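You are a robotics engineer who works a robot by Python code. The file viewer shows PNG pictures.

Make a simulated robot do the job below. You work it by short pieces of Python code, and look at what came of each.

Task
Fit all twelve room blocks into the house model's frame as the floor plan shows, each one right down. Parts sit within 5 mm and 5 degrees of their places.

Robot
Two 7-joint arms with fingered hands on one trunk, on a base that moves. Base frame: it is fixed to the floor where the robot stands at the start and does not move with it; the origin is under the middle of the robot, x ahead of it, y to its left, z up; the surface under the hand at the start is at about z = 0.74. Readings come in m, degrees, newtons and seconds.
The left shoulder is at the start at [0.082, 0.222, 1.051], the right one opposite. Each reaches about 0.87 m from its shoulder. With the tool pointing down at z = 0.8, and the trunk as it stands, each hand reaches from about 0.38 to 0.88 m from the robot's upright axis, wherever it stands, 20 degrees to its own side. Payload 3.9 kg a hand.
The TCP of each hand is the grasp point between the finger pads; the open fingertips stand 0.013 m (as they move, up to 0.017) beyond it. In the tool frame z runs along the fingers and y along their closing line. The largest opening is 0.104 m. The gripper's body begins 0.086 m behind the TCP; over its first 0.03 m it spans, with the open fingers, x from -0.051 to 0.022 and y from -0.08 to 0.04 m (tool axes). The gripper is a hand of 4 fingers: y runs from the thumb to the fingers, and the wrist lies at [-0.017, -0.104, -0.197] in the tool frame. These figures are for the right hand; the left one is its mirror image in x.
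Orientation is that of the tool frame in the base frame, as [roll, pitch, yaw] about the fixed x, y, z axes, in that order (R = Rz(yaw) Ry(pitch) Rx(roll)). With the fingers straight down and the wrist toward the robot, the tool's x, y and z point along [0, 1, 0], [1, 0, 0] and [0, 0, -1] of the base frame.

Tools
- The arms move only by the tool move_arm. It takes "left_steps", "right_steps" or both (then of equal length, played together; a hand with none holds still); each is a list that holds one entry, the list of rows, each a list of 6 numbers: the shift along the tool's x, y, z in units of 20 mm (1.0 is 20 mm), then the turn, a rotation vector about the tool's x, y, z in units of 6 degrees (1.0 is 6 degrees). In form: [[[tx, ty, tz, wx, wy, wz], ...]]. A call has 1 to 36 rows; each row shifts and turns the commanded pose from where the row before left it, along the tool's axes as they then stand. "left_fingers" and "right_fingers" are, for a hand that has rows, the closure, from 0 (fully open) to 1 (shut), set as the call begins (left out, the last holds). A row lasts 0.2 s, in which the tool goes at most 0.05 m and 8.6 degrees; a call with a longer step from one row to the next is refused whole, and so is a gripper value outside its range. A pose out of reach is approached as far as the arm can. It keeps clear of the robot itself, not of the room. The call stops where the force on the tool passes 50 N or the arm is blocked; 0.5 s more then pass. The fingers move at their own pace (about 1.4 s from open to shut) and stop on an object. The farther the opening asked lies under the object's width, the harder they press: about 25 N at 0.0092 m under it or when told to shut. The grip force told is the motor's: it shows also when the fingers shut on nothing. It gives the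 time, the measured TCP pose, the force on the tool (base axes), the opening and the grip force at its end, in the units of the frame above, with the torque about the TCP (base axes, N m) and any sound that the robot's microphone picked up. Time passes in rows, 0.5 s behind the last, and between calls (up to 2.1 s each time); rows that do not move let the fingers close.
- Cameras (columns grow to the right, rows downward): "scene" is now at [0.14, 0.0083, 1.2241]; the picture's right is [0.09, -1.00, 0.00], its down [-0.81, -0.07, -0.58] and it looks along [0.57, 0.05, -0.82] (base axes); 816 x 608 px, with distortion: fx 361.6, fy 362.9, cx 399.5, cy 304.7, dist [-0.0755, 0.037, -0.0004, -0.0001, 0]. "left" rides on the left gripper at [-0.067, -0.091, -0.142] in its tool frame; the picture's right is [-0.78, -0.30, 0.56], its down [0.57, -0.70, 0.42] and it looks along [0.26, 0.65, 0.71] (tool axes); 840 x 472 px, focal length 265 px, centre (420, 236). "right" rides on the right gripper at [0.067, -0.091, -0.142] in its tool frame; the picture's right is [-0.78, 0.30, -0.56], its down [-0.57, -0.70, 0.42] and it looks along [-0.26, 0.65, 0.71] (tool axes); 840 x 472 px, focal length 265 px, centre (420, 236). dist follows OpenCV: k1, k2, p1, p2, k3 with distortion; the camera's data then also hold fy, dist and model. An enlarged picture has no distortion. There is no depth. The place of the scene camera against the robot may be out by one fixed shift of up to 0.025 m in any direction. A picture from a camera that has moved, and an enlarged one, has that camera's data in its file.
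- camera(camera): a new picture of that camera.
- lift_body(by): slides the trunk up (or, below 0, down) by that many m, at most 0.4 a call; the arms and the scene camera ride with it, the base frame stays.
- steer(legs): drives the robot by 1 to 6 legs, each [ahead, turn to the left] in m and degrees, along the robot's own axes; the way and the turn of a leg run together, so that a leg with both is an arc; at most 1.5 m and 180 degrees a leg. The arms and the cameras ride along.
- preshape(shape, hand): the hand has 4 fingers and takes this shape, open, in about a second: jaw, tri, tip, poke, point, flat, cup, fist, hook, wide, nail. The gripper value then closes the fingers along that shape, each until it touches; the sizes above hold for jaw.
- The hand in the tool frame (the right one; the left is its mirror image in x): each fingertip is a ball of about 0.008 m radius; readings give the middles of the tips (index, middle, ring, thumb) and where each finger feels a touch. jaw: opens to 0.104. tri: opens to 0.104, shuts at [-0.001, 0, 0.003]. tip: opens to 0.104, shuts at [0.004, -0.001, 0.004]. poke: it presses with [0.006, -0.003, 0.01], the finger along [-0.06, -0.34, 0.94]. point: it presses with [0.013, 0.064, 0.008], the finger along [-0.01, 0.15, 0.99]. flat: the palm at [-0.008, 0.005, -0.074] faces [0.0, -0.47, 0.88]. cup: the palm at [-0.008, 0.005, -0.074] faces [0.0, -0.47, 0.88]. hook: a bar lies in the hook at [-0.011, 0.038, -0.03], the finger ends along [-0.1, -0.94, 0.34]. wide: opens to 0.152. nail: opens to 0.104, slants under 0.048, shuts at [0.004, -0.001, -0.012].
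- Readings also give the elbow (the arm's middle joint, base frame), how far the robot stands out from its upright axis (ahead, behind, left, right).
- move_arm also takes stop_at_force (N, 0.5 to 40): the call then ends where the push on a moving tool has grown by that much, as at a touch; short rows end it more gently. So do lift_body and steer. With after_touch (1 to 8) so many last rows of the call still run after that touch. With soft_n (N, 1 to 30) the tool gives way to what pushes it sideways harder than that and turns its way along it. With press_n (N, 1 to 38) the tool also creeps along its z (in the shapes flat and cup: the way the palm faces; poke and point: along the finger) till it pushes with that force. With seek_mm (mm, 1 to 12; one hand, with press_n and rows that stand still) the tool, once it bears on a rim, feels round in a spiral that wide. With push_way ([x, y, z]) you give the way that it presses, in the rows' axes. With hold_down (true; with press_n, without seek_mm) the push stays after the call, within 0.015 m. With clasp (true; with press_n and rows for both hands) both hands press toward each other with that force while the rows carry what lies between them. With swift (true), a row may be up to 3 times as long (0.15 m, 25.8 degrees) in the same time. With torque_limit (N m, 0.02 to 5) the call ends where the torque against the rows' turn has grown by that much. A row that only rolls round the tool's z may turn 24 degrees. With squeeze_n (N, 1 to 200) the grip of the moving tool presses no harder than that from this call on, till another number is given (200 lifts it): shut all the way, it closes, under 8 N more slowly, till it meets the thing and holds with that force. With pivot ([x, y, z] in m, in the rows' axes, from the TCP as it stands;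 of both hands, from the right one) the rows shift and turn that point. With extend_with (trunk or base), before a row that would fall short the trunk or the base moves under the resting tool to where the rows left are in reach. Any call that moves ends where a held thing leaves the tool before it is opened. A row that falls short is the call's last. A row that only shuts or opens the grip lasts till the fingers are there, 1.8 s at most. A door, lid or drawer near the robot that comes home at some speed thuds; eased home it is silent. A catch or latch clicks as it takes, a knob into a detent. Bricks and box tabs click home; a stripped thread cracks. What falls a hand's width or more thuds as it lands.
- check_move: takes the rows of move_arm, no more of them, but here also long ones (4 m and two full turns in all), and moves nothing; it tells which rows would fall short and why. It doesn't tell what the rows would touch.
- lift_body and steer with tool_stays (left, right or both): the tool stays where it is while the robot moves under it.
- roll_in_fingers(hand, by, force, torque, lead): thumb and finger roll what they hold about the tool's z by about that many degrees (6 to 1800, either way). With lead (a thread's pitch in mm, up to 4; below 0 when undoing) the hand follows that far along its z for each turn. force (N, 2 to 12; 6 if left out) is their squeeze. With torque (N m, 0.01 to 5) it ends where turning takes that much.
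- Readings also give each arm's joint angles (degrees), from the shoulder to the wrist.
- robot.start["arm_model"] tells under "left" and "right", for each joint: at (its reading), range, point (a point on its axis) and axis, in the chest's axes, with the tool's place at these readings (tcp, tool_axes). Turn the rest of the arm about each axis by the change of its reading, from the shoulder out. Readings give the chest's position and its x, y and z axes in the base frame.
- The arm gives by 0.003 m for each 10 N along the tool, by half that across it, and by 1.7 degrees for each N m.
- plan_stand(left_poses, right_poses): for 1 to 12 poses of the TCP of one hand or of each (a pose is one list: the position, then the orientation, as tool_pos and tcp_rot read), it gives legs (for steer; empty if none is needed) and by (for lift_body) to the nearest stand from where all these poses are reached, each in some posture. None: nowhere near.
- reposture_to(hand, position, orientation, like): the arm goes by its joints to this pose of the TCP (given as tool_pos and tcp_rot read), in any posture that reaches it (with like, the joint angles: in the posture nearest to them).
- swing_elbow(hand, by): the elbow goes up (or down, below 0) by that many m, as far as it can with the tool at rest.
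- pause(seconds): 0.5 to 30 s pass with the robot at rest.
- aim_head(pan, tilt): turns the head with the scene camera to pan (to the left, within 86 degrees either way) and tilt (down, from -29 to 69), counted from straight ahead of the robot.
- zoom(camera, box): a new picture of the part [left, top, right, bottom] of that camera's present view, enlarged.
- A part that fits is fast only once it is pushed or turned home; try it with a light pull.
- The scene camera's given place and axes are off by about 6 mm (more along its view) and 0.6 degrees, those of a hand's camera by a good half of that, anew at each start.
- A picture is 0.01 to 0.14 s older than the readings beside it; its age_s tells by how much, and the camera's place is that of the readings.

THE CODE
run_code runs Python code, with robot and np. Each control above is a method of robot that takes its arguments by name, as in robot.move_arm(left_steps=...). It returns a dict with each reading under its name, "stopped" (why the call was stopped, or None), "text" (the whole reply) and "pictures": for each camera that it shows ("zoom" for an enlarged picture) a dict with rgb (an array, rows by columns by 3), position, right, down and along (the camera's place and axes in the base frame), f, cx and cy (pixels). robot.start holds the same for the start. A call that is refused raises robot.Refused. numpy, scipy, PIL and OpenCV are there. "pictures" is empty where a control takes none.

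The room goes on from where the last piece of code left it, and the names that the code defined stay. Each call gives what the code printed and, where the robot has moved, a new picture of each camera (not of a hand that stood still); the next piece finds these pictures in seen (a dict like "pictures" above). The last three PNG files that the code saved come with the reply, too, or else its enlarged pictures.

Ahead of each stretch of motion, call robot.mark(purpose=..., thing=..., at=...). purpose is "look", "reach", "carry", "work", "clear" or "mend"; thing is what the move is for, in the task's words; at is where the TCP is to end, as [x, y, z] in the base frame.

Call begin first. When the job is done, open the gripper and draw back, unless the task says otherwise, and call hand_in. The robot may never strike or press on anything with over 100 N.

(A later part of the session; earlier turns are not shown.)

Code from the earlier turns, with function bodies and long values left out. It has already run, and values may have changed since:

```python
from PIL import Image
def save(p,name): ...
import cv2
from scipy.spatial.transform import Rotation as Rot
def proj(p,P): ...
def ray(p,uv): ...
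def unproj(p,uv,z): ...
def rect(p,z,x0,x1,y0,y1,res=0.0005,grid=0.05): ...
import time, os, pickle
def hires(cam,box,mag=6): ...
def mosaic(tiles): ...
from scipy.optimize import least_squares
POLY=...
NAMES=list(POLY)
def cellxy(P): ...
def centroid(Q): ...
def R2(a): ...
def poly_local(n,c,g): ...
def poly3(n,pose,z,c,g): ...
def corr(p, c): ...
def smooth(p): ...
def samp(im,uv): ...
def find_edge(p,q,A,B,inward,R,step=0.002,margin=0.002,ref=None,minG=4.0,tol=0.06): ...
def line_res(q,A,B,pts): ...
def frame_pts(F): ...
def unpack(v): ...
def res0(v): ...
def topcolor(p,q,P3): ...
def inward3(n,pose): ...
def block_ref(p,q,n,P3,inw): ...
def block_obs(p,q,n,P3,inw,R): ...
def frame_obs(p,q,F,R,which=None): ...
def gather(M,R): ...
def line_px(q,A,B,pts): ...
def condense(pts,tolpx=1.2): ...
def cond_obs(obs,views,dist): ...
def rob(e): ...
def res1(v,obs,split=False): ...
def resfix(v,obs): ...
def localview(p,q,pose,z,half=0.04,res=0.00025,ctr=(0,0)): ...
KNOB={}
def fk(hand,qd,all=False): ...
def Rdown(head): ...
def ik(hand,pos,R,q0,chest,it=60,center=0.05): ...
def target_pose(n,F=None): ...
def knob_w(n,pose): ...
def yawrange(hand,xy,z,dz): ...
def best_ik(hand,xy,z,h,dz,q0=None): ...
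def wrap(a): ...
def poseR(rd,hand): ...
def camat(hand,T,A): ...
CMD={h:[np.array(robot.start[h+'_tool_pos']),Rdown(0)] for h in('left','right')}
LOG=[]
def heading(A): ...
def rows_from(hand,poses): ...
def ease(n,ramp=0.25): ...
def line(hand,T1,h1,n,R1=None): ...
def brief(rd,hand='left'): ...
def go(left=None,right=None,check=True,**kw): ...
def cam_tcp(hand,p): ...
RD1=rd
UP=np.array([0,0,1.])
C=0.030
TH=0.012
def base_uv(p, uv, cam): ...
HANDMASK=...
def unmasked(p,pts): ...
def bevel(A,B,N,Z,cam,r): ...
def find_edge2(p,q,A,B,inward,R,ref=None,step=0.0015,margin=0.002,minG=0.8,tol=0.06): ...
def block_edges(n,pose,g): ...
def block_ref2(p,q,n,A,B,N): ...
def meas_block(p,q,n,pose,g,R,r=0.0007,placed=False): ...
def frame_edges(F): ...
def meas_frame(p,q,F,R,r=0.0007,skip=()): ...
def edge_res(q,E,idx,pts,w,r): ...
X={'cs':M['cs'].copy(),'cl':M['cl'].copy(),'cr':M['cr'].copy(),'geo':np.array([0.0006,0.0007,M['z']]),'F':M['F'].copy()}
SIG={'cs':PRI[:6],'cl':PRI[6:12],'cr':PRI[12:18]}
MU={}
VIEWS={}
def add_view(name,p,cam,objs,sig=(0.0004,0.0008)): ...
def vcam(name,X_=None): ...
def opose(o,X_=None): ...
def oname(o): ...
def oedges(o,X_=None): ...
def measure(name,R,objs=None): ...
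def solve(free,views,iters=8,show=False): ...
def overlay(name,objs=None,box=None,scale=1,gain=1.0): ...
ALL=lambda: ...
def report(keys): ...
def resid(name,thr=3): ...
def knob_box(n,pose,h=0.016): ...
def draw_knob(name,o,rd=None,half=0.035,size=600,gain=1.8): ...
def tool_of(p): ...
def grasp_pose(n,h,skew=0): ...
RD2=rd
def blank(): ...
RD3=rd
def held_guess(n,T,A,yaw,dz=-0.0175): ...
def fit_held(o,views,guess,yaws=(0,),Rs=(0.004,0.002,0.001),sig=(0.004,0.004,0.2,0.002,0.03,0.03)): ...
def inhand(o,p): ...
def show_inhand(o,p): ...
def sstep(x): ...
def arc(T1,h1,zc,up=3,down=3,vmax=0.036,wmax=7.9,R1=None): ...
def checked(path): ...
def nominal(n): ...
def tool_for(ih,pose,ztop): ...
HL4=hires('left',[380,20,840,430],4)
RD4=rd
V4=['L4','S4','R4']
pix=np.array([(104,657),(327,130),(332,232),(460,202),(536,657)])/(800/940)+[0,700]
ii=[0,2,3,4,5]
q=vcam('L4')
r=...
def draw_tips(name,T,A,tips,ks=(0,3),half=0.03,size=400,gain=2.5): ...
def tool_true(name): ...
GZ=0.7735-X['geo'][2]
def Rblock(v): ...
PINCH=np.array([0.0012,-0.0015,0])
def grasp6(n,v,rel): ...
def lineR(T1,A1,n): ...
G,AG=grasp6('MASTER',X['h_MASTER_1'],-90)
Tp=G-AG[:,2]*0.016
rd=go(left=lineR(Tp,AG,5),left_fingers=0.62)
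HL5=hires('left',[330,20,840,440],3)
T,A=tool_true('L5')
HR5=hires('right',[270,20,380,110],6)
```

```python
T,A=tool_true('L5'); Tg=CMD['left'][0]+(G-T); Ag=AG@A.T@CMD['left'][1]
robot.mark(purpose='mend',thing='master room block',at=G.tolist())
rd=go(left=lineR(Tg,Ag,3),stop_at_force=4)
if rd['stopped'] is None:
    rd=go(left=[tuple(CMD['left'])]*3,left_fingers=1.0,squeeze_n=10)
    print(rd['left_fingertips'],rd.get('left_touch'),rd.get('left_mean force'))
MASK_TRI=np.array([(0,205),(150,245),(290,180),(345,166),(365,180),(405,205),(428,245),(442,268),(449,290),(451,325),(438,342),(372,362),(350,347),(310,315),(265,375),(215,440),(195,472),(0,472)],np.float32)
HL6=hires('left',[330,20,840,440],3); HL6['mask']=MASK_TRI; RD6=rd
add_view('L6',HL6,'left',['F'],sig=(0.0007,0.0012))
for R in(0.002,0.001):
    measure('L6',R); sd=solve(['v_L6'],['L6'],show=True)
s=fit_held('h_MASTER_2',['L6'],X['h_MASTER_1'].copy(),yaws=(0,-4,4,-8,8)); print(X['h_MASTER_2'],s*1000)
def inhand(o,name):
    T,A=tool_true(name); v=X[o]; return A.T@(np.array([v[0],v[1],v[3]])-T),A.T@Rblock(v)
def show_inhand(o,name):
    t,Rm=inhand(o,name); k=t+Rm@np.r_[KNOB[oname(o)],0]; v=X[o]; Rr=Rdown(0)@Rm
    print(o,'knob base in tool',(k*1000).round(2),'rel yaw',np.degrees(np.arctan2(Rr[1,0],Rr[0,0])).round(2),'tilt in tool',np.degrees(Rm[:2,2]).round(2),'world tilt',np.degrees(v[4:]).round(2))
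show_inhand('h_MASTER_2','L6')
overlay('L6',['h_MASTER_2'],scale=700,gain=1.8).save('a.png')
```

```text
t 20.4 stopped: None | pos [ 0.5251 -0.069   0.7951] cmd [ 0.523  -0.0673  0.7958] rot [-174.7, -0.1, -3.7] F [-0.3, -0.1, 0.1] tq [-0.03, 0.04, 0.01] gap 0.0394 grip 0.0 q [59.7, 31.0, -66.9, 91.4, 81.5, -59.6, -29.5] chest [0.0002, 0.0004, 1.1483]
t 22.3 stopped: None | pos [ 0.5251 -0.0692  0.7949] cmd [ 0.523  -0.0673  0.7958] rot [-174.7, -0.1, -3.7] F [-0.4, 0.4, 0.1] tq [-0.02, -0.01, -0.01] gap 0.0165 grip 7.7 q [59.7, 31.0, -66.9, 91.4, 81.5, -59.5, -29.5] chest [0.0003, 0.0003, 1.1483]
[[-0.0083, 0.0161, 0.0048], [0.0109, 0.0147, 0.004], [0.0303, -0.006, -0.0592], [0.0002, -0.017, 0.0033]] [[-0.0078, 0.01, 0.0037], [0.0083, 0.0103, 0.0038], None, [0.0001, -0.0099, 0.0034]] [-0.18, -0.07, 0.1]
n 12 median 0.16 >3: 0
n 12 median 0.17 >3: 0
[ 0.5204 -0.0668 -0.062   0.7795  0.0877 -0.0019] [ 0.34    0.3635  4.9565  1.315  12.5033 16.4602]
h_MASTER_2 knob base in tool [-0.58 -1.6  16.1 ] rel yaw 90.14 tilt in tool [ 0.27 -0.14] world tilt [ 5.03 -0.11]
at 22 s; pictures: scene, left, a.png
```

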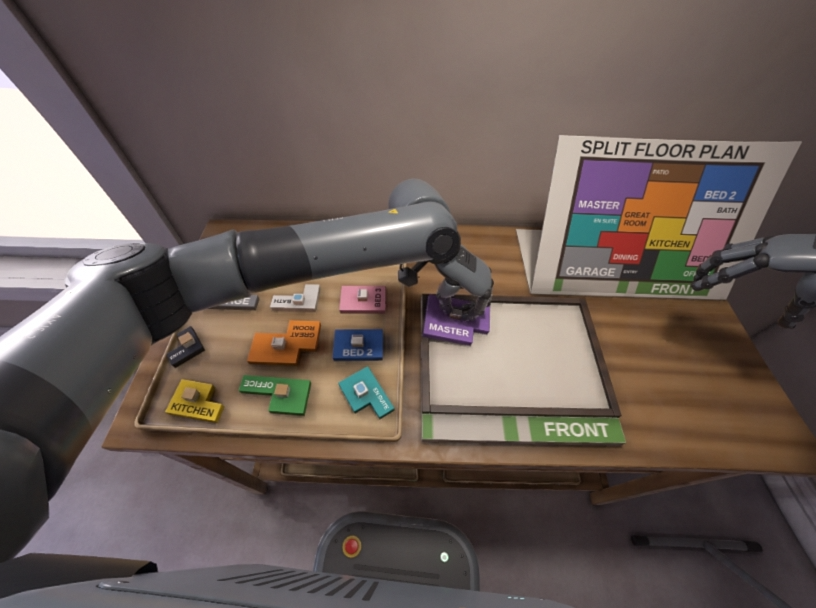

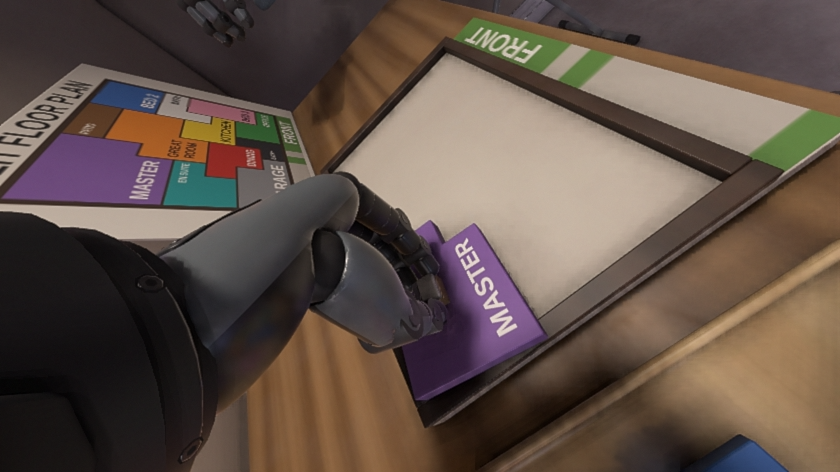

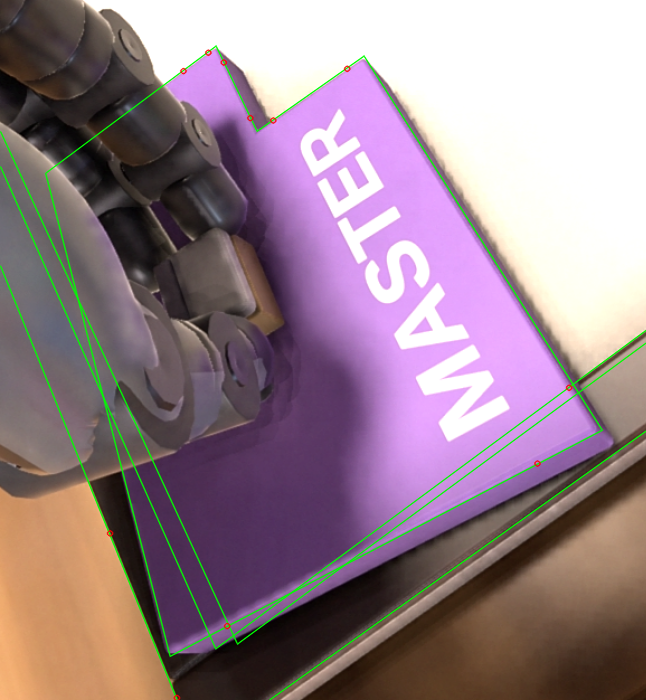

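```python
T,A=tool_true('L6'); print('true',T,'off',T-CMD['left'][0])
def tool_for6(ih,pose,ztop):
    t,Rm=ih; A=Rot.from_rotvec([0,0,pose[2]]).as_matrix()@Rm.T
    return np.r_[pose[:2],ztop]-A@t,A
def cmd_for(name,Tw,Aw):
    T,A=tool_true(name); return CMD['left'][0]+(Tw-T),Aw@A.T@CMD['left'][1]
ih=inhand('h_MASTER_2','L6')
tp=nominal('MASTER'); tp[:2]+=R2(tp[2])@[-0.004,-0.004]
Tw,Aw=tool_for6(ih,tp,X['F'][6]+TH+0.003); T1,A1=cmd_for('L6',Tw,Aw)
path=lineR(T1,A1,6); z0=CMD['left'][0][2]
path=[(np.r_[CMD['left'][0][:2],z0+0.004],CMD['left'][1])]+[(np.r_[p[:2],max(p[2],z0+0.004+(T1[2]-z0-0.004)*min(1,(i+1)/2))],a) for i,(p,a) in enumerate(path)]
robot.mark(purpose='carry',thing='master room block',at=Tw.tolist())
rd=go(left=path); print(rd['left_fingertips'],rd.get('left_touch'))
NV=[7]
def cam_box(cam,pts,pad):
    """box in the plain picture round these points"""
    p=robot.camera(camera=cam)['pictures'][cam]; q=corr(p,X['c'+cam[0]]); pts=np.array(pts)
    pts=pts[(pts-q['position'])@q['along']>0.03]; uv=proj(q,pts)
    return [uv[:,0].min()-pad,uv[:,1].min()-pad,uv[:,0].max()+pad,uv[:,1].max()+pad]
FIXED=['F']
def snap(cams=('left','scene','right'),mask=None,objs=None,lbox=(330,20,840,460)):
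    k=NV[0]; NV[0]+=1; names=[]
    for cam in cams:
        if cam=='left': p=hires('left',list(lbox),3); p['mask']=MASK_TRI if mask is None else mask
        elif cam=='scene': p=hires('scene',[412,283,630,420],6)
        else: p=hires('right',[185,0,400,212],6)
        nm=cam[0].upper()+str(k); add_view(nm,p,cam,FIXED if objs is None else objs,sig=(0.0008,0.0015)); names.append(nm)
        for R in(0.003,0.0015,0.0008):
            measure(nm,R); solve(['v_'+nm],[nm],iters=5)
    return names
def predict_held(ih,name):
    T,A=tool_true(name); Rb=A@ih[1]; c=T+A@ih[0]; yaw=np.arctan2(Rb[1,0],Rb[0,0]); w=Rot.from_matrix(Rb@Rot.from_rotvec([0,0,-yaw]).as_matrix()).as_rotvec()
    return np.array([c[0],c[1],yaw,c[2],w[0],w[1]])
def rel_nom(n,v):
    tp=nominal(n); d=R2(-tp[2])@(v[:2]-tp[:2]); return np.r_[d*1000,wrap(np.degrees(v[2]-tp[2]))].round(2)
def locate(o,vs,ih,yaws=(0,),Rs=(0.003,0.0015,0.0008)):
    s=fit_held(o,vs,predict_held(ih,vs[0]),yaws=yaws,Rs=Rs,sig=(0.003,0.003,0.1,0.002,0.03,0.03))
    s=solve([o]+['v_'+v for v in vs],vs,iters=6)[o]
    print(o,'off nominal (mm,mm,deg)',rel_nom(oname(o),X[o]),'bottom over floor',round((X[o][3]-TH-X['F'][7])*1000,2),'sd',(s*1000).round(2),'edges',[len(VIEWS[v]['obs'].get(o,[[]])[0]) for v in vs])
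    show_inhand(o,vs[0]); T,A=tool_true(vs[0]); print('tool-cmd',((T-CMD['left'][0])*1000).round(2),np.degrees(Rot.from_matrix(A@CMD['left'][1].T).as_rotvec()).round(2))
    for v in vs: resid(v)
def sheet(vs,o,size=520,gain=1.5):
    ims=[np.array(overlay(v,[o],scale=size,gain=gain)) for v in vs]; H=max(i.shape[0] for i in ims)
    Image.fromarray(np.hstack([np.pad(i,((0,H-i.shape[0]),(0,4),(0,0))) for i in ims])).save('a.png')
vs=snap(); locate('h_MASTER_3',vs,ih); sheet(vs,'h_MASTER_3')
```

```text
true [ 0.5238 -0.0674  0.7956] off [ 0.0007 -0.     -0.0002]
t 24.0 stopped: None | pos [ 0.5254 -0.077   0.8012] cmd [ 0.5242 -0.0758  0.8008] rot [-179.8, 0.1, 3.8] F [0.6, -0.3, -1.3] tq [0.01, 0.0, 0.04] gap 0.015 grip 9.8 q [56.4, 33.0, -65.5, 95.6, 77.0, -54.0, -21.4] chest [0.0004, 0.0004, 1.1483]
[[-0.0078, 0.0149, 0.0039], [0.0109, 0.0147, 0.004], [0.0293, -0.0045, -0.064], [0.0002, -0.017, 0.0033]] [[-0.0077, 0.0082, 0.0037], [0.0083, 0.0095, 0.0044], None, [0.0, -0.009, 0.0027]]
h_MASTER_3 off nominal (mm,mm,deg) [-6.   -4.68 -0.75] bottom over floor 12.45 sd [0.13 0.11 1.81 0.15 2.04 2.9 ] edges [4, 4, 6]
h_MASTER_3 knob base in tool [-0.34 -1.51 16.33] rel yaw 89.6 tilt in tool [0.03 0.82] world tilt [0.87 0.02]
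tool-cmd [-1.35 -0.77  0.56] [ 0.07  0.09 -0.21]
L7: 
S7: 
R7:
at 24 s; pictures: scene, left, a.png
```

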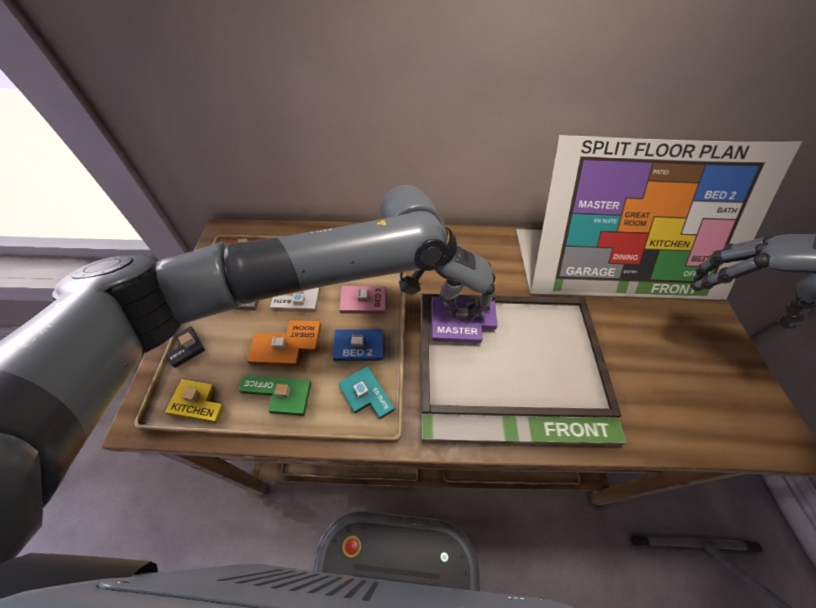

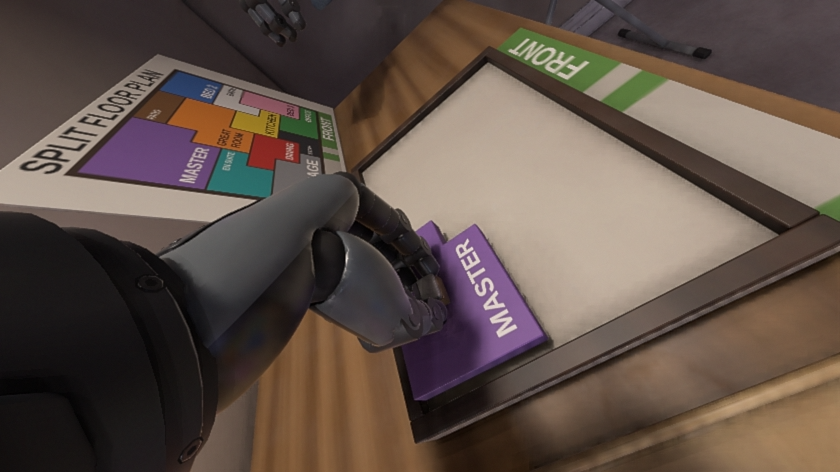

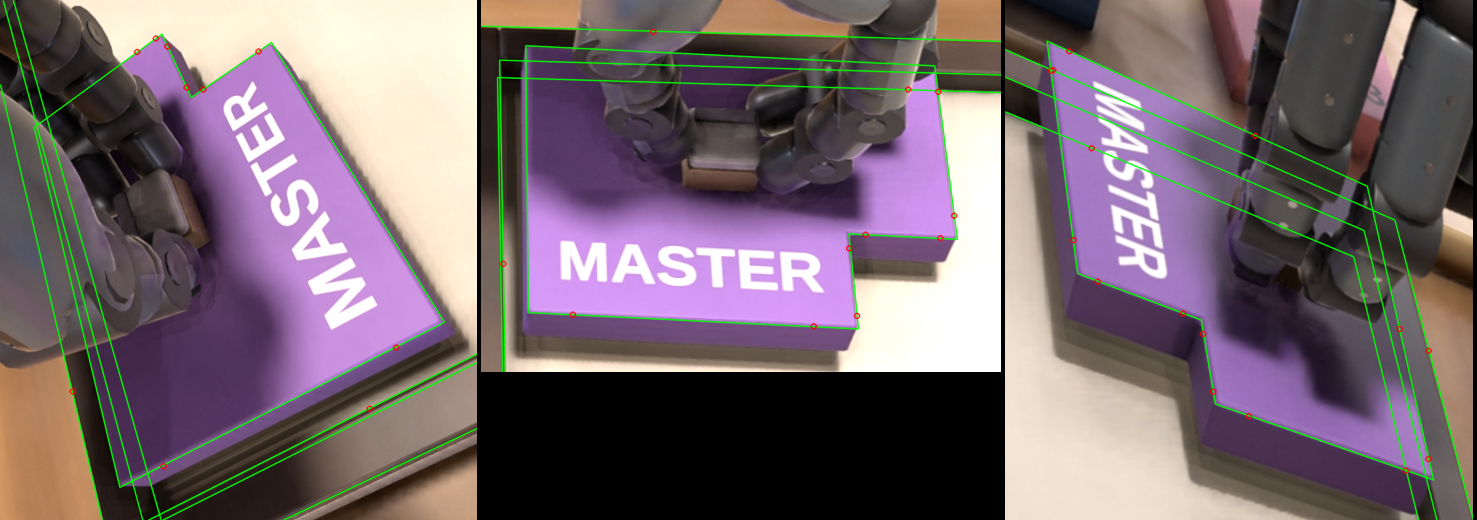

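```python
def held_cmd(o,name,off,bottom,dyaw=0):
    """commanded pose that puts the held block at nominal+off (frame axes, m) with its underside that high over the floor"""
    n=oname(o); tp=nominal(n); tp[:2]+=R2(tp[2])@np.array(off); tp[2]+=np.radians(dyaw)
    Tw,Aw=tool_for6(inhand(o,name),tp,X['F'][7]+TH+bottom); return cmd_for(name,Tw,Aw)
def through(wps):
    """wps: (T,A,rows) each; even steps"""
    T0,A0=CMD['left']; out=[]
    for T1,A1,n in wps:
        w=Rot.from_matrix(A1@A0.T).as_rotvec()
        out+=[(T0+(T1-T0)*k,Rot.from_rotvec(w*k).as_matrix()@A0) for k in np.arange(1,n+1)/n]; T0,A0=T1,A1
    return out
o='h_MASTER_3'
wp=[(*held_cmd(o,vs[0],(-0.003,-0.003),0.003),3),(*held_cmd(o,vs[0],(0.0007,0.0007),0.0015),3),(*held_cmd(o,vs[0],(0.0007,0.0007),-0.0003),2)]
ih=inhand(o,vs[0])
robot.mark(purpose='carry',thing='master room block',at=wp[-1][0].tolist())
rd=go(left=through(wp),stop_at_force=5); print(rd['left_fingertips'],rd.get('left_touch'))
vs=snap(); locate('h_MASTER_4',vs,ih); sheet(vs,'h_MASTER_4')
```

```text
t 26.3 stopped: stopped in row 8 (left hand): the force on the tool changed by as much as was asked; the commanded pose now lies on the row's line, as far along as the tool got | pos [ 0.531  -0.0717  0.7899] cmd [ 0.5305 -0.0697  0.788 ] rot [179.2, 0.0, 4.3] F [0.0, 0.6, 1.9] tq [0.02, 0.01, -0.01] gap 0.015 grip 9.9 q [55.1, 33.0, -65.3, 93.9, 77.5, -52.5, -23.6] chest [-0.0, 0.0004, 1.1482]
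[[-0.0078, 0.0149, 0.0039], [0.0109, 0.0146, 0.0041], [0.0293, -0.0045, -0.064], [0.0002, -0.017, 0.0033]] [[-0.0083, 0.0101, 0.0044], [0.0072, 0.0099, 0.0044], None, [0.0, -0.0103, 0.0034]]
h_MASTER_4 off nominal (mm,mm,deg) [ 0.32  0.03 -0.03] bottom over floor 0.96 sd [0.13 0.11 1.83 0.15 2.07 3.02] edges [4, 4, 6]
h_MASTER_4 knob base in tool [-0.55 -1.52 16.01] rel yaw 89.63 tilt in tool [-0.01  1.02] world tilt [0.12 0.05]
tool-cmd [-1.47 -1.44  1.51] [-0.01  0.17 -0.27]
L8: 
S8: 
R8:
at 26 s; pictures: scene, left, a.png
```

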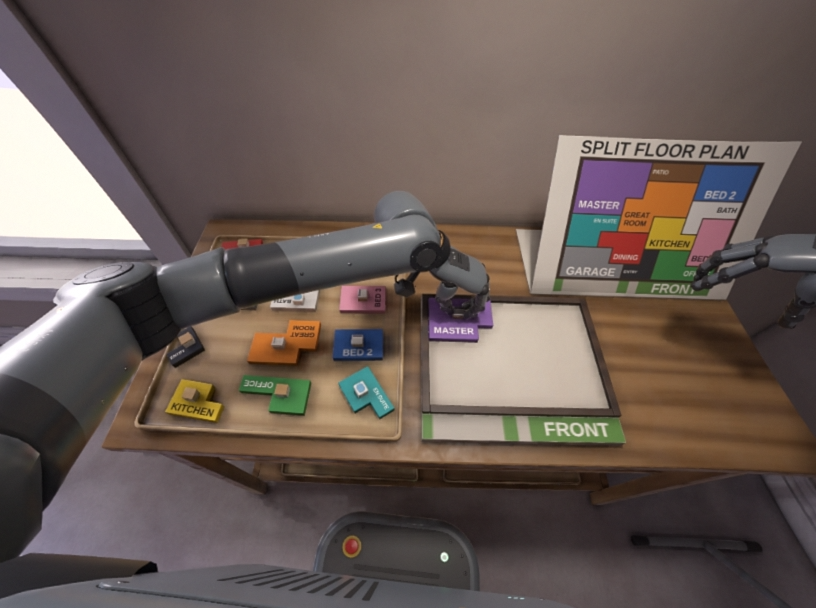

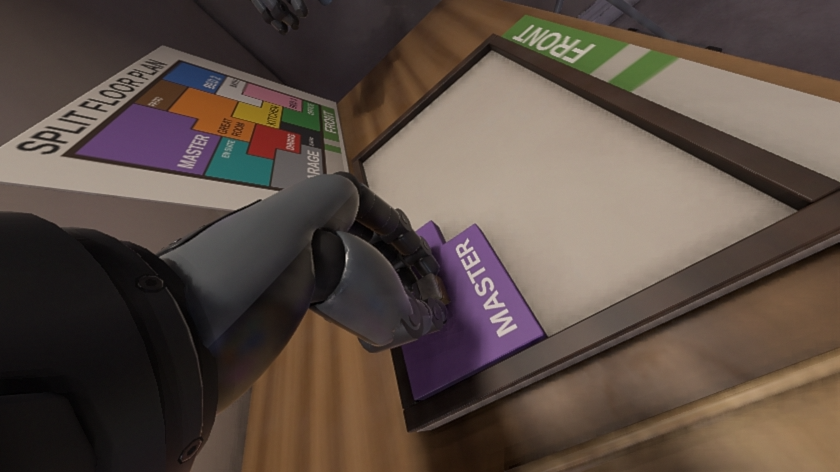

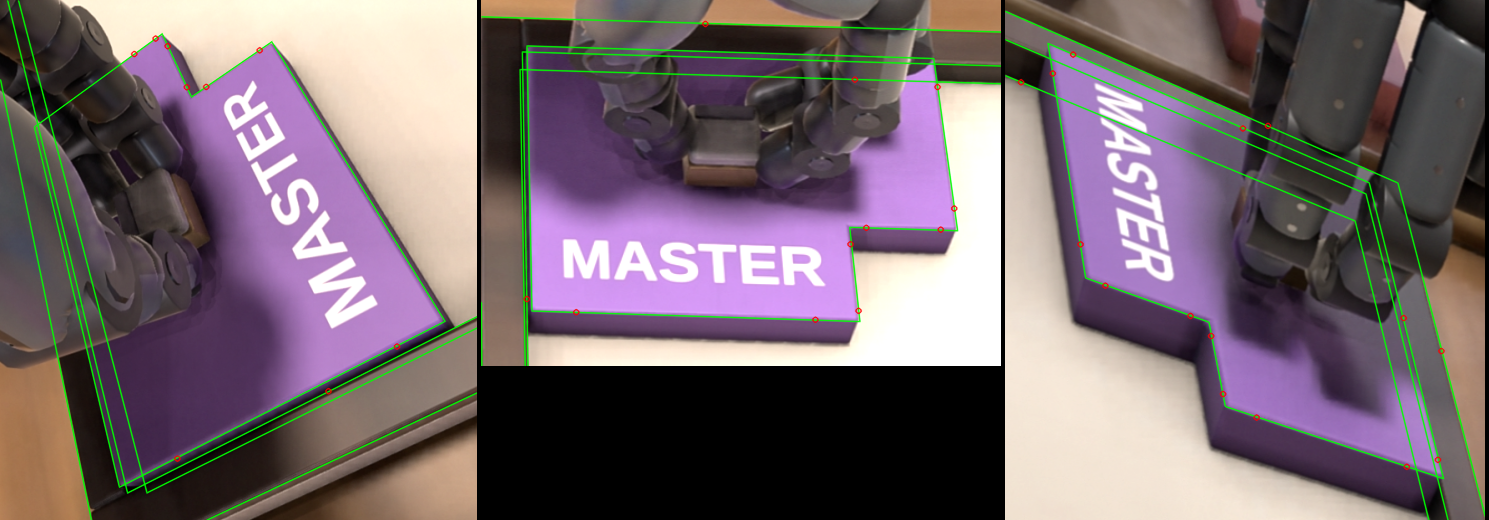

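```python
TH=0.013; X['zp']=np.array([X['h_MASTER_4'][3]]); MU['zp']=X['zp'].copy(); SIG['zp']=np.array([0.0005])
CMD['left'][0]=CMD['left'][0]+[0,0,0.0008]
OPEN=0.65; PLACED=[]
REL=dict(MASTER=-90,ENSUITE=-90,GARAGE=-90,DINING=0,GREAT=-90,PATIO=0,BED2=-90,BATH=-90,BED3=-90,KITCHEN=-90,OFFICE=-90,ENTRY=-90)
WORD=dict(MASTER='master',ENSUITE='en suite',GARAGE='garage',DINING='dining',GREAT='great room',PATIO='patio',BED2='bed 2',BATH='bath',BED3='bed 3',KITCHEN='kitchen',OFFICE='office',ENTRY='entry')
def thing(n): return WORD[n]+' room block' if n!='GREAT' else 'great room block'
def release(n,o):
    T,A=CMD['left']; up=T+[0,0,0.024]
    robot.mark(purpose='clear',thing=thing(n),at=up.tolist())
    rd=go(left=[(T,A)]*2+[(T+[0,0,0.006],A),(T+[0,0,0.015],A),(up,A)],left_fingers=OPEN)
    X['p_'+n]=X[o][:3].copy(); PLACED.append(n); FIXED.append('p_'+n); return rd
OFF=np.array([-0.0005,0,0.0005])
def reach(n,zc=0.822):
    G,AG=grasp6(n,opose('t_'+n),REL[n]); Tp=G+[0,0,0.017]-OFF
    path=arc(Tp,heading(AG),zc,up=0,down=3)
    if not checked(path): return None
    robot.mark(purpose='reach',thing=thing(n),at=G.tolist())
    return go(left=path)
MASK_OPEN=np.array([(0,205),(150,245),(290,180),(345,166),(365,180),(405,202),(428,238),(440,258),(430,270),(414,280),(402,280),(425,315),(455,318),(459,345),(430,362),(370,372),(350,350),(310,315),(265,375),(215,440),(195,472),(0,472)],np.float32)
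def tray_left(): return ['t_'+n for n in NAMES if n not in PLACED]
def snap_pick(n,mask=MASK_OPEN,own=True):
    k=NV[0]; NV[0]+=1; nm='L%d'%k; p=hires('left',[280,110,720,472],3); p['mask']=mask
    add_view(nm,p,'left',[t for t in tray_left() if own or t!='t_'+n],sig=(0.0008,0.0015))
    for R in(0.003,0.0015,0.0008):
        measure(nm,R)
        if VIEWS[nm]['obs']: solve(['v_'+nm],[nm],iters=5)
    T,A=tool_true(nm); print(nm,'edges',{o:len(v[0]) for o,v in VIEWS[nm]['obs'].items()},'dv',(X['v_'+nm]*1000).round(1),'tool-cmd',((T-CMD['left'][0])*1000).round(2),np.degrees(Rot.from_matrix(A@CMD['left'][1].T).as_rotvec()).round(2)); resid(nm)
    return nm
def pick_sheet(nm,n,rd):
    a=np.array(overlay(nm,['t_'+n],scale=500,gain=1.5)); b=draw_knob(nm,'t_'+n,None,half=0.03,size=500,gain=1.6)
    Image.fromarray(np.hstack([np.pad(a,((0,500-a.shape[0]),(0,4),(0,0))),b])).save('a.png')
release('MASTER','h_MASTER_4'); rd=reach('ENSUITE')
nm=snap_pick('ENSUITE'); pick_sheet(nm,'ENSUITE',rd)
```

```text
t 28.7 stopped: None | pos [ 0.5297 -0.0711  0.815 ] cmd [ 0.5305 -0.0697  0.8128] rot [179.2, 0.0, 4.3] F [0.3, -0.2, 0.0] tq [0.01, -0.01, -0.03] gap 0.0363 grip 0.1 q [56.3, 34.5, -63.8, 96.7, 78.2, -54.5, -21.7] chest [0.0002, 0.0003, 1.1483]
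11 rows: every row is in reach
t 31.2 stopped: None | pos [0.3674 0.0859 0.79  ] cmd [0.3666 0.0877 0.79  ] rot [179.8, -0.1, -52.3] F [-0.4, -0.1, -0.1] tq [-0.02, 0.0, 0.0] gap 0.0363 grip 0.0 q [45.8, 56.9, -61.1, 120.0, 102.7, -77.9, -78.4] chest [-0.0004, -0.0002, 1.1465]
L9 edges {'t_BED2': 2, 't_ENSUITE': 4, 't_OFFICE': 2} dv [ 0.7  0.8 -0.3  0.2  0.6  0. ] tool-cmd [-0.51  0.12  0.64] [-0.19  0.22 -0.19]
L9:
at 31 s; pictures: scene, left, a.png
```

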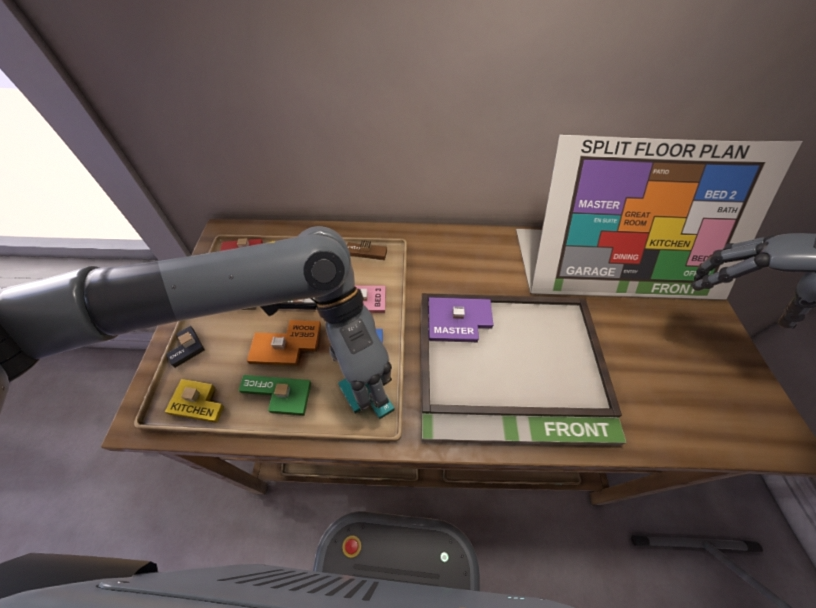

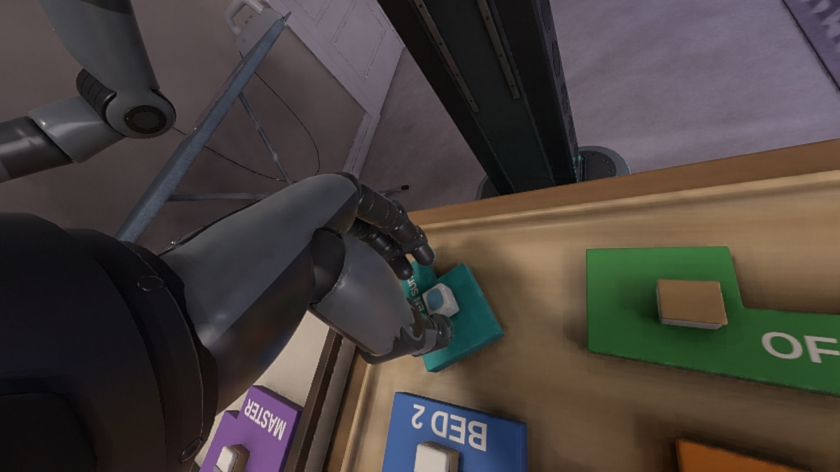

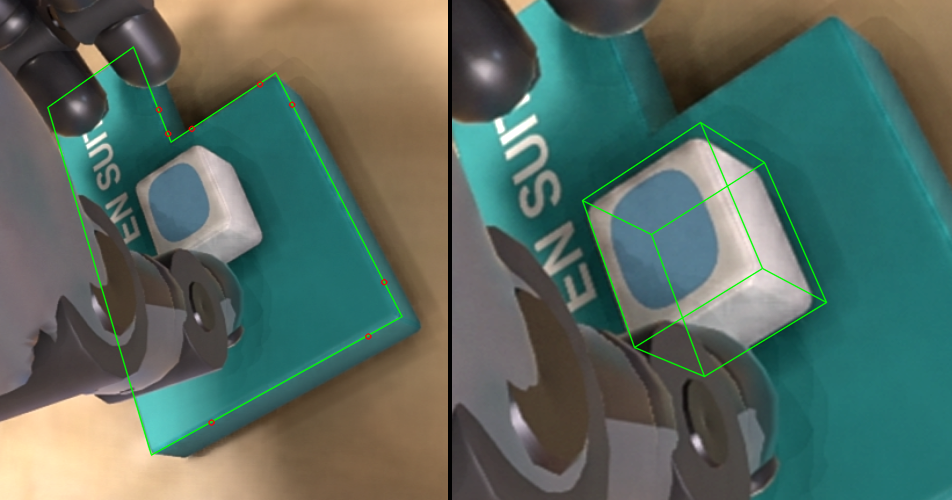

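```python
PINCH=np.array([0.0008,-0.0015,0])
def dense(P,step=0.004):
    return np.concatenate([P[i]+(P[(i+1)%len(P)]-P[i])*np.linspace(0,1,max(2,int(np.linalg.norm(P[(i+1)%len(P)]-P[i])/step)))[:,None] for i in range(len(P))])
def pdist(P,Q):
    """least plane distance of two polygons, below 0 where they overlap (m)"""
    a=(P[:,:2]*1000).astype(np.float32); b=(Q[:,:2]*1000).astype(np.float32)
    return min(min(-cv2.pointPolygonTest(a,(float(u*1000),float(v*1000)),True) for u,v in dense(Q[:,:2])),min(-cv2.pointPolygonTest(b,(float(u*1000),float(v*1000)),True) for u,v in dense(P[:,:2])))/1000
def obstacles(but):
    ob=[]
    for n in NAMES:
        if n==but: continue
        o=('p_' if n in PLACED else 't_')+n; v=opose(o); ob.append((n,oedges(o)[0],v[3])); ob.append((n+' knob',knob_box(n,v)[:4],v[3]+0.016))
    I,O,B=frame_pts(X['F'])
    for i in range(4): ob.append(('wall%d'%i,np.array([I[i],I[(i+1)%4],O[(i+1)%4],O[i]]),X['F'][6]))
    return ob
def path_clear(n,ih,path):
    ob=obstacles(n); Q=np.c_[poly_local(n,C,0.0005),np.zeros(len(POLY[n]))]; worst=(1,None)
    for k,(T,A) in enumerate(path):
        P=(Q@ih[1].T+ih[0])@A.T+T; zb=P[:,2].min()-TH
        for nm_,G_,zt in ob:
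            if zb-zt>0.02 or np.linalg.norm(G_.mean(0)[:2]-P.mean(0)[:2])>0.25: continue
            d=max(pdist(P,G_),zb-zt)
            if d<worst[0]: worst=(d,nm_,k)
    return worst
HC=[0]
def newh(n): HC[0]+=1; return 'h_%s_%d'%(n,HC[0]+10)
def grip(n,nm):
    G,AG=grasp6(n,opose('t_'+n),REL[n]); Tg,Ag=cmd_for(nm,G,AG)
    robot.mark(purpose='reach',thing=thing(n),at=G.tolist())
    rd=go(left=lineR(Tg,Ag,3),stop_at_force=4)
    if rd['stopped']: return None
    rd=go(left=[tuple(CMD['left'])]*3,left_fingers=1.0,squeeze_n=10); print(rd['left_fingertips'],rd.get('left_touch'),rd.get('left_mean force'))
    n2=snap_pick(n,MASK_TRI,own=False); o=newh(n)
    fit_held(o,[n2],opose('t_'+n),yaws=(0,-3,3),Rs=(0.003,0.0015,0.0008),sig=(0.003,0.003,0.1,0.0005,0.01,0.01)); solve([o,'v_'+n2],[n2]); show_inhand(o,n2)
    t=rd.get('left_touch') or [None]*4; ih=inhand(o,n2); k=ih[0]+ih[1]@np.r_[KNOB[n],0]
    ok=all(t[i] is not None for i in(0,1,3)) and 0.011<rd['left_finger_gap']<0.021 and abs(k[0]-0.001)<0.003
    print('grip ok' if ok else 'CHECK GRIP'); return dict(ok=ok,o=o,view=n2,ih=ih,rd=rd)
def carry(n,g,off,bottom=0.0165,zc=0.828):
    tp=nominal(n); tp[:2]+=R2(tp[2])@np.array(off)
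    Tw,h1=tool_for(g['ih'],tp,X['F'][7]+TH+bottom)
    for up,down in((3,3),(3,4),(4,5)):
        path=arc(Tw-OFF,h1,zc,up=up,down=down); w=path_clear(n,g['ih'],[(T+OFF,A) for T,A in path]); print('clear',w)
        if w[0]>0.0025: break
    else: return None
    if not checked(path): return None
    robot.mark(purpose='carry',thing=thing(n),at=Tw.tolist())
    rd=go(left=path); print(rd['left_fingertips'],rd.get('left_touch')); return rd
def gaps(n,v,edges=False):
    P=block_edges(n,v,X['geo'][0])[0]
    return {nm_:round(pdist(P,G_)*1000,2) for nm_,G_,zt in obstacles(n) if 'knob' not in nm_ and np.linalg.norm(G_.mean(0)[:2]-P.mean(0)[:2])<0.25 and pdist(P,G_)<0.008}
def hover_look(n,ih):
    vs=snap(); o=newh(n); locate(o,vs,ih,yaws=(0,-2,2))
    if PLACED:
        fr=['p_'+m for m in PLACED]; vv=[v for v in VIEWS if v in RECENT or v in vs]
        solve(fr+[o]+['v_'+v for v in vv],vv,iters=4)
        for v in vs: measure(v,0.0008)
        solve(fr+[o]+['v_'+v for v in vv],vv,iters=5); print({m:rel_nom(m,X['p_'+m]).tolist() for m in PLACED})
    print('now',rel_nom(n,X[o]),'gaps',gaps(n,X[o])); sheet(vs,o); return o,vs
RECENT=[]
g=grip('ENSUITE',nm)
if g and g['ok']:
    rd=carry('ENSUITE',g,(-0.003,-0.003))
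    if rd and not rd['stopped']: o,vs=hover_look('ENSUITE',g['ih'])
else: overlay(g['view'],[g['o']],scale=700,gain=1.6).save('a.png')
```

```text
t 32.2 stopped: None | pos [0.3681 0.0875 0.7747] cmd [0.3668 0.0873 0.7729] rot [-179.6, 0.1, -52.3] F [-0.2, -0.5, -0.1] tq [0.03, 0.01, 0.05] gap 0.0363 grip 0.1 q [45.0, 55.8, -62.6, 118.8, 100.4, -77.2, -79.0] chest [-0.0002, -0.0002, 1.1465]
t 34.2 stopped: None | pos [0.3678 0.0871 0.7746] cmd [0.3668 0.0873 0.7729] rot [-179.6, 0.1, -52.3] F [-0.9, 0.2, -0.4] tq [0.0, 0.04, 0.0] gap 0.0164 grip 9.9 q [45.0, 55.8, -62.6, 118.8, 100.3, -77.1, -78.9] chest [-0.0003, -0.0003, 1.1465]
[[-0.0087, 0.0137, 0.0033], [0.01, 0.0137, 0.0033], [0.0302, -0.006, -0.0622], [0.0, -0.018, 0.0013]] [[-0.0079, 0.0081, 0.0037], [0.0093, 0.0082, 0.004], None, [-0.0007, -0.0118, 0.0008]] [-0.05, -0.12, 0.11]
L10 edges {'t_BED2': 2, 't_OFFICE': 2} dv [ 1.7  0.   0.1  0.1  1.3 -1. ] tool-cmd [-0.36  1.18  1.61] [ 0.23 -0.01 -0.38]
L10: 
h_ENSUITE_11 knob base in tool [ 1.51 -1.27 16.2 ] rel yaw 90.35 tilt in tool [-0.17 -0.56] world tilt [-0.05  0.11]
grip ok
clear (0.004289775506941719, 'MASTER', 13)
14 rows: every row is in reach
t 37.3 stopped: None | pos [ 0.4399 -0.0644  0.8065] cmd [ 0.4396 -0.0635  0.8057] rot [-179.9, 0.0, 3.4] F [0.5, 1.1, -0.1] tq [-0.01, -0.01, -0.03] gap 0.0164 grip 10.1 q [49.1, 41.1, -66.7, 115.8, 66.0, -54.7, -8.9] chest [0.0009, -0.0004, 1.1453]
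[[-0.0087, 0.0137, 0.0033], [0.01, 0.0137, 0.0033], [0.0304, -0.005, -0.0641], [0.0, -0.018, 0.0013]] [[-0.0075, 0.0076, 0.0041], [0.0102, 0.0079, 0.0039], None, [-0.0003, -0.0125, 0.0024]]
h_ENSUITE_12 off nominal (mm,mm,deg) [-3.98 -3.29 -0.19] bottom over floor 16.81 sd [0.11 0.15 3.1  0.15 3.8  4.17] edges [4, 3, 5]
h_ENSUITE_12 knob base in tool [ 1.38 -1.17 15.91] rel yaw 90.41 tilt in tool [0.06 1.17] world tilt [1.15 0.33]
tool-cmd [-1.28 -0.21  0.64] [-0.02  0.2  -0.25]
L11: 
S11: F/3 [0.19, 0.57]; 
R11: p_MASTER/4 [0.54, 0.69]; 
{'MASTER': [0.29, 0.02, -0.15]}
now [-3.97 -3.32 -0.22] gaps {'MASTER': 5.23, 'wall3': 4.27}
at 37 s; pictures: scene, left, a.png
```

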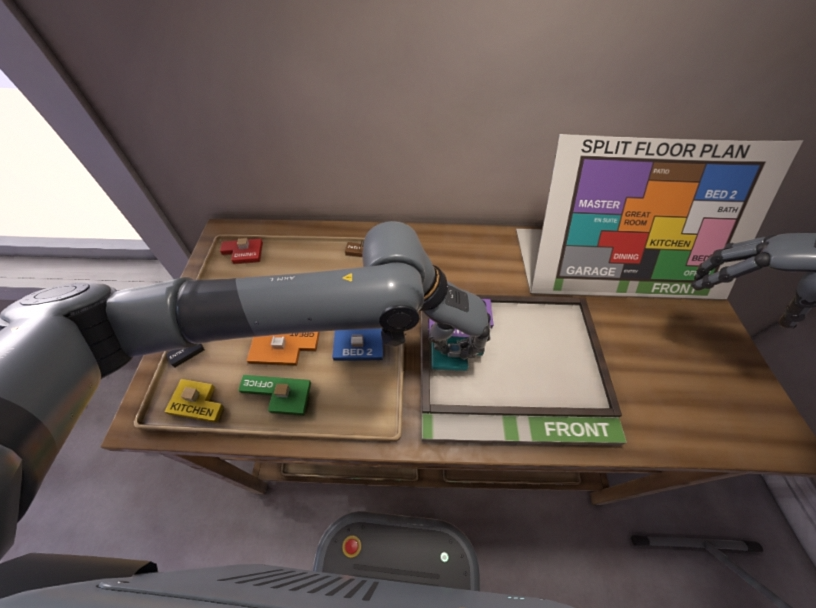

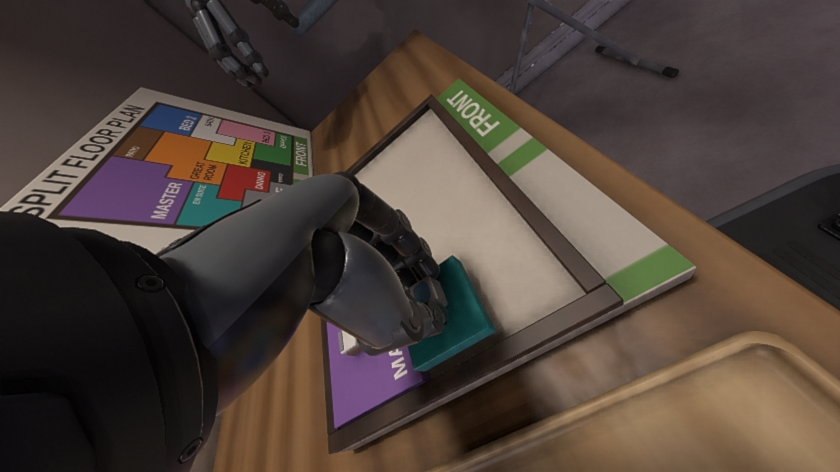

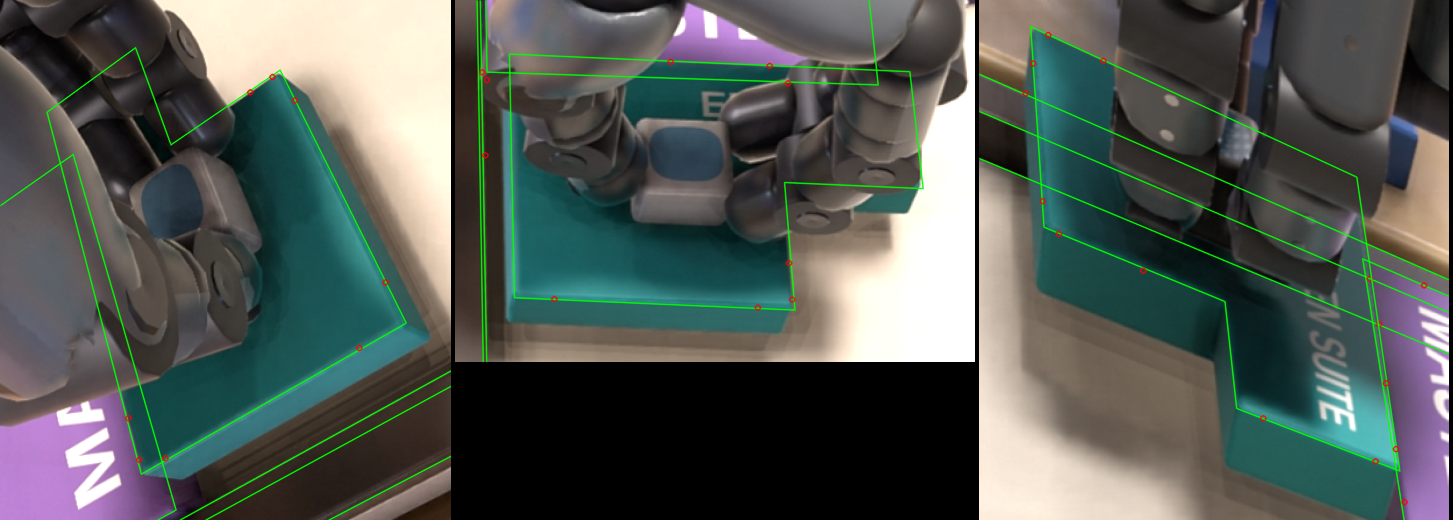

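```python
def set_down(n,o,vs,entry,final,dyaw=0,force=4):
    ih=inhand(o,vs[0]); v=vs[0]; cur=rel_nom(n,X[o]); b0=X[o][3]-TH-X['F'][7]
    slide=np.linalg.norm(np.array(final)-entry)>0.0008
    wp=[(*held_cmd(o,v,entry,b0-0.001,dyaw),2),(*held_cmd(o,v,entry,0.002,dyaw),4)]
    if slide: wp.append((*held_cmd(o,v,final,0.0012,dyaw),2 if np.linalg.norm(np.array(final)-entry)<0.004 else 3))
    wp.append((*held_cmd(o,v,final,-0.0008,dyaw),2))
    robot.mark(purpose='carry',thing=thing(n),at=wp[-1][0].tolist())
    rd=go(left=through(wp),stop_at_force=force); print(rd['left_fingertips'],rd.get('left_touch'))
    RECENT[:]=RECENT[-6:]+vs
    o2,vs2=hover_look(n,ih); RECENT.extend(vs2)
    if rd['stopped']:
        T0,A0=tool_true(v); T,A=tool_true(vs2[0]); CMD['left'][0]=np.r_[CMD['left'][0][:2],T[2]-0.0007]
    b=X[o2][3]-TH-X['F'][7]; cur=rel_nom(n,X[o2])
    ok=abs(b)<0.0007 and np.abs(X[o2][4:]).max()<0.015 and np.abs(cur[:2]-np.array(final)*1000).max()<1.0 and abs(cur[2])<1.0
    print('SEATED' if ok else 'CHECK SEAT',round(b*1000,2)); return ok,o2,vs2,rd
def next_pick(n,o2,nxt):
    Image.open('a.png').save('b.png'); os.remove('a.png')
    release(n,o2); rd=reach(nxt)
    if rd is None or rd['stopped']: return None
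    nm=snap_pick(nxt); pick_sheet(nm,nxt,rd); return nm
ok,o2,vs2,rd=set_down('ENSUITE',o,vs,(-0.002,-0.002),(0.0011,0.001))
if ok: nm=next_pick('ENSUITE',o2,'GARAGE')
```

```text
t 39.7 stopped: None | pos [ 0.4453 -0.06    0.7887] cmd [ 0.4442 -0.0586  0.788 ] rot [178.8, -0.5, 3.3] F [-1.2, 0.5, 1.2] tq [0.04, -0.03, 0.01] gap 0.0163 grip 9.9 q [47.2, 41.3, -67.2, 114.3, 65.3, -51.8, -11.7] chest [0.0005, -0.0002, 1.1454]
[[-0.0087, 0.0137, 0.0033], [0.01, 0.0137, 0.0033], [0.0304, -0.005, -0.0641], [0.0, -0.018, 0.0013]] [[-0.0081, 0.0079, 0.0044], [0.0097, 0.0075, 0.0039], None, [-0.0004, -0.0123, 0.0018]]
h_ENSUITE_13 off nominal (mm,mm,deg) [1.17 0.86 0.06] bottom over floor -0.1 sd [0.11 0.13 2.84 0.14 3.75 4.09] edges [4, 3, 6]
h_ENSUITE_13 knob base in tool [ 1.49 -1.64 16.14] rel yaw 90.69 tilt in tool [0.2  1.71] world tilt [ 0.46 -0.24]
tool-cmd [-1.39 -0.83  1.57] [-0.06 -0.24 -0.5 ]
L12: 
S12: p_MASTER/0 [-0.6, 1.07]; p_MASTER/4 [-0.47, 0.61]; 
R12: p_MASTER/4 [0.68, 0.67]; 
{'MASTER': [0.38, -0.06, -0.19]}
now [1.29 0.86 0.05] gaps {'MASTER': -0.09, 'wall3': 0.18}
SEATED -0.2
t 42.1 stopped: None | pos [ 0.4442 -0.0601  0.8108] cmd [ 0.4442 -0.0586  0.812 ] rot [178.8, -0.5, 3.3] F [1.1, -1.4, 0.5] tq [-0.02, -0.01, -0.03] gap 0.0363 grip 0.1 q [48.6, 42.4, -65.5, 116.5, 66.9, -53.8, -10.4] chest [0.0006, -0.0002, 1.1453]
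18 rows: every row is in reach
t 46.0 stopped: None | pos [0.548  0.3948 0.7906] cmd [0.5474 0.3964 0.79  ] rot [179.8, 0.2, 3.8] F [-0.4, 0.0, 0.1] tq [0.03, 0.04, -0.03] gap 0.0363 grip 0.2 q [38.3, 68.9, -42.5, 72.9, 116.0, -76.3, -86.0] chest [-0.0001, -0.0012, 1.1474]
L13 edges {'t_BATH': 6, 't_BED3': 3, 't_GREAT': 6, 't_KITCHEN': 1, 't_GARAGE': 4, 't_ENTRY': 5} dv [-0.4  1.4 -1.1  0.4 -1.4 -2. ] tool-cmd [0.04 0.65 1.91] [-0.27  0.21 -0.16]
L13: t_ENTRY/0 [0.64, 0.59];
at 46 s; pictures: scene, left, b.png, a.png
```

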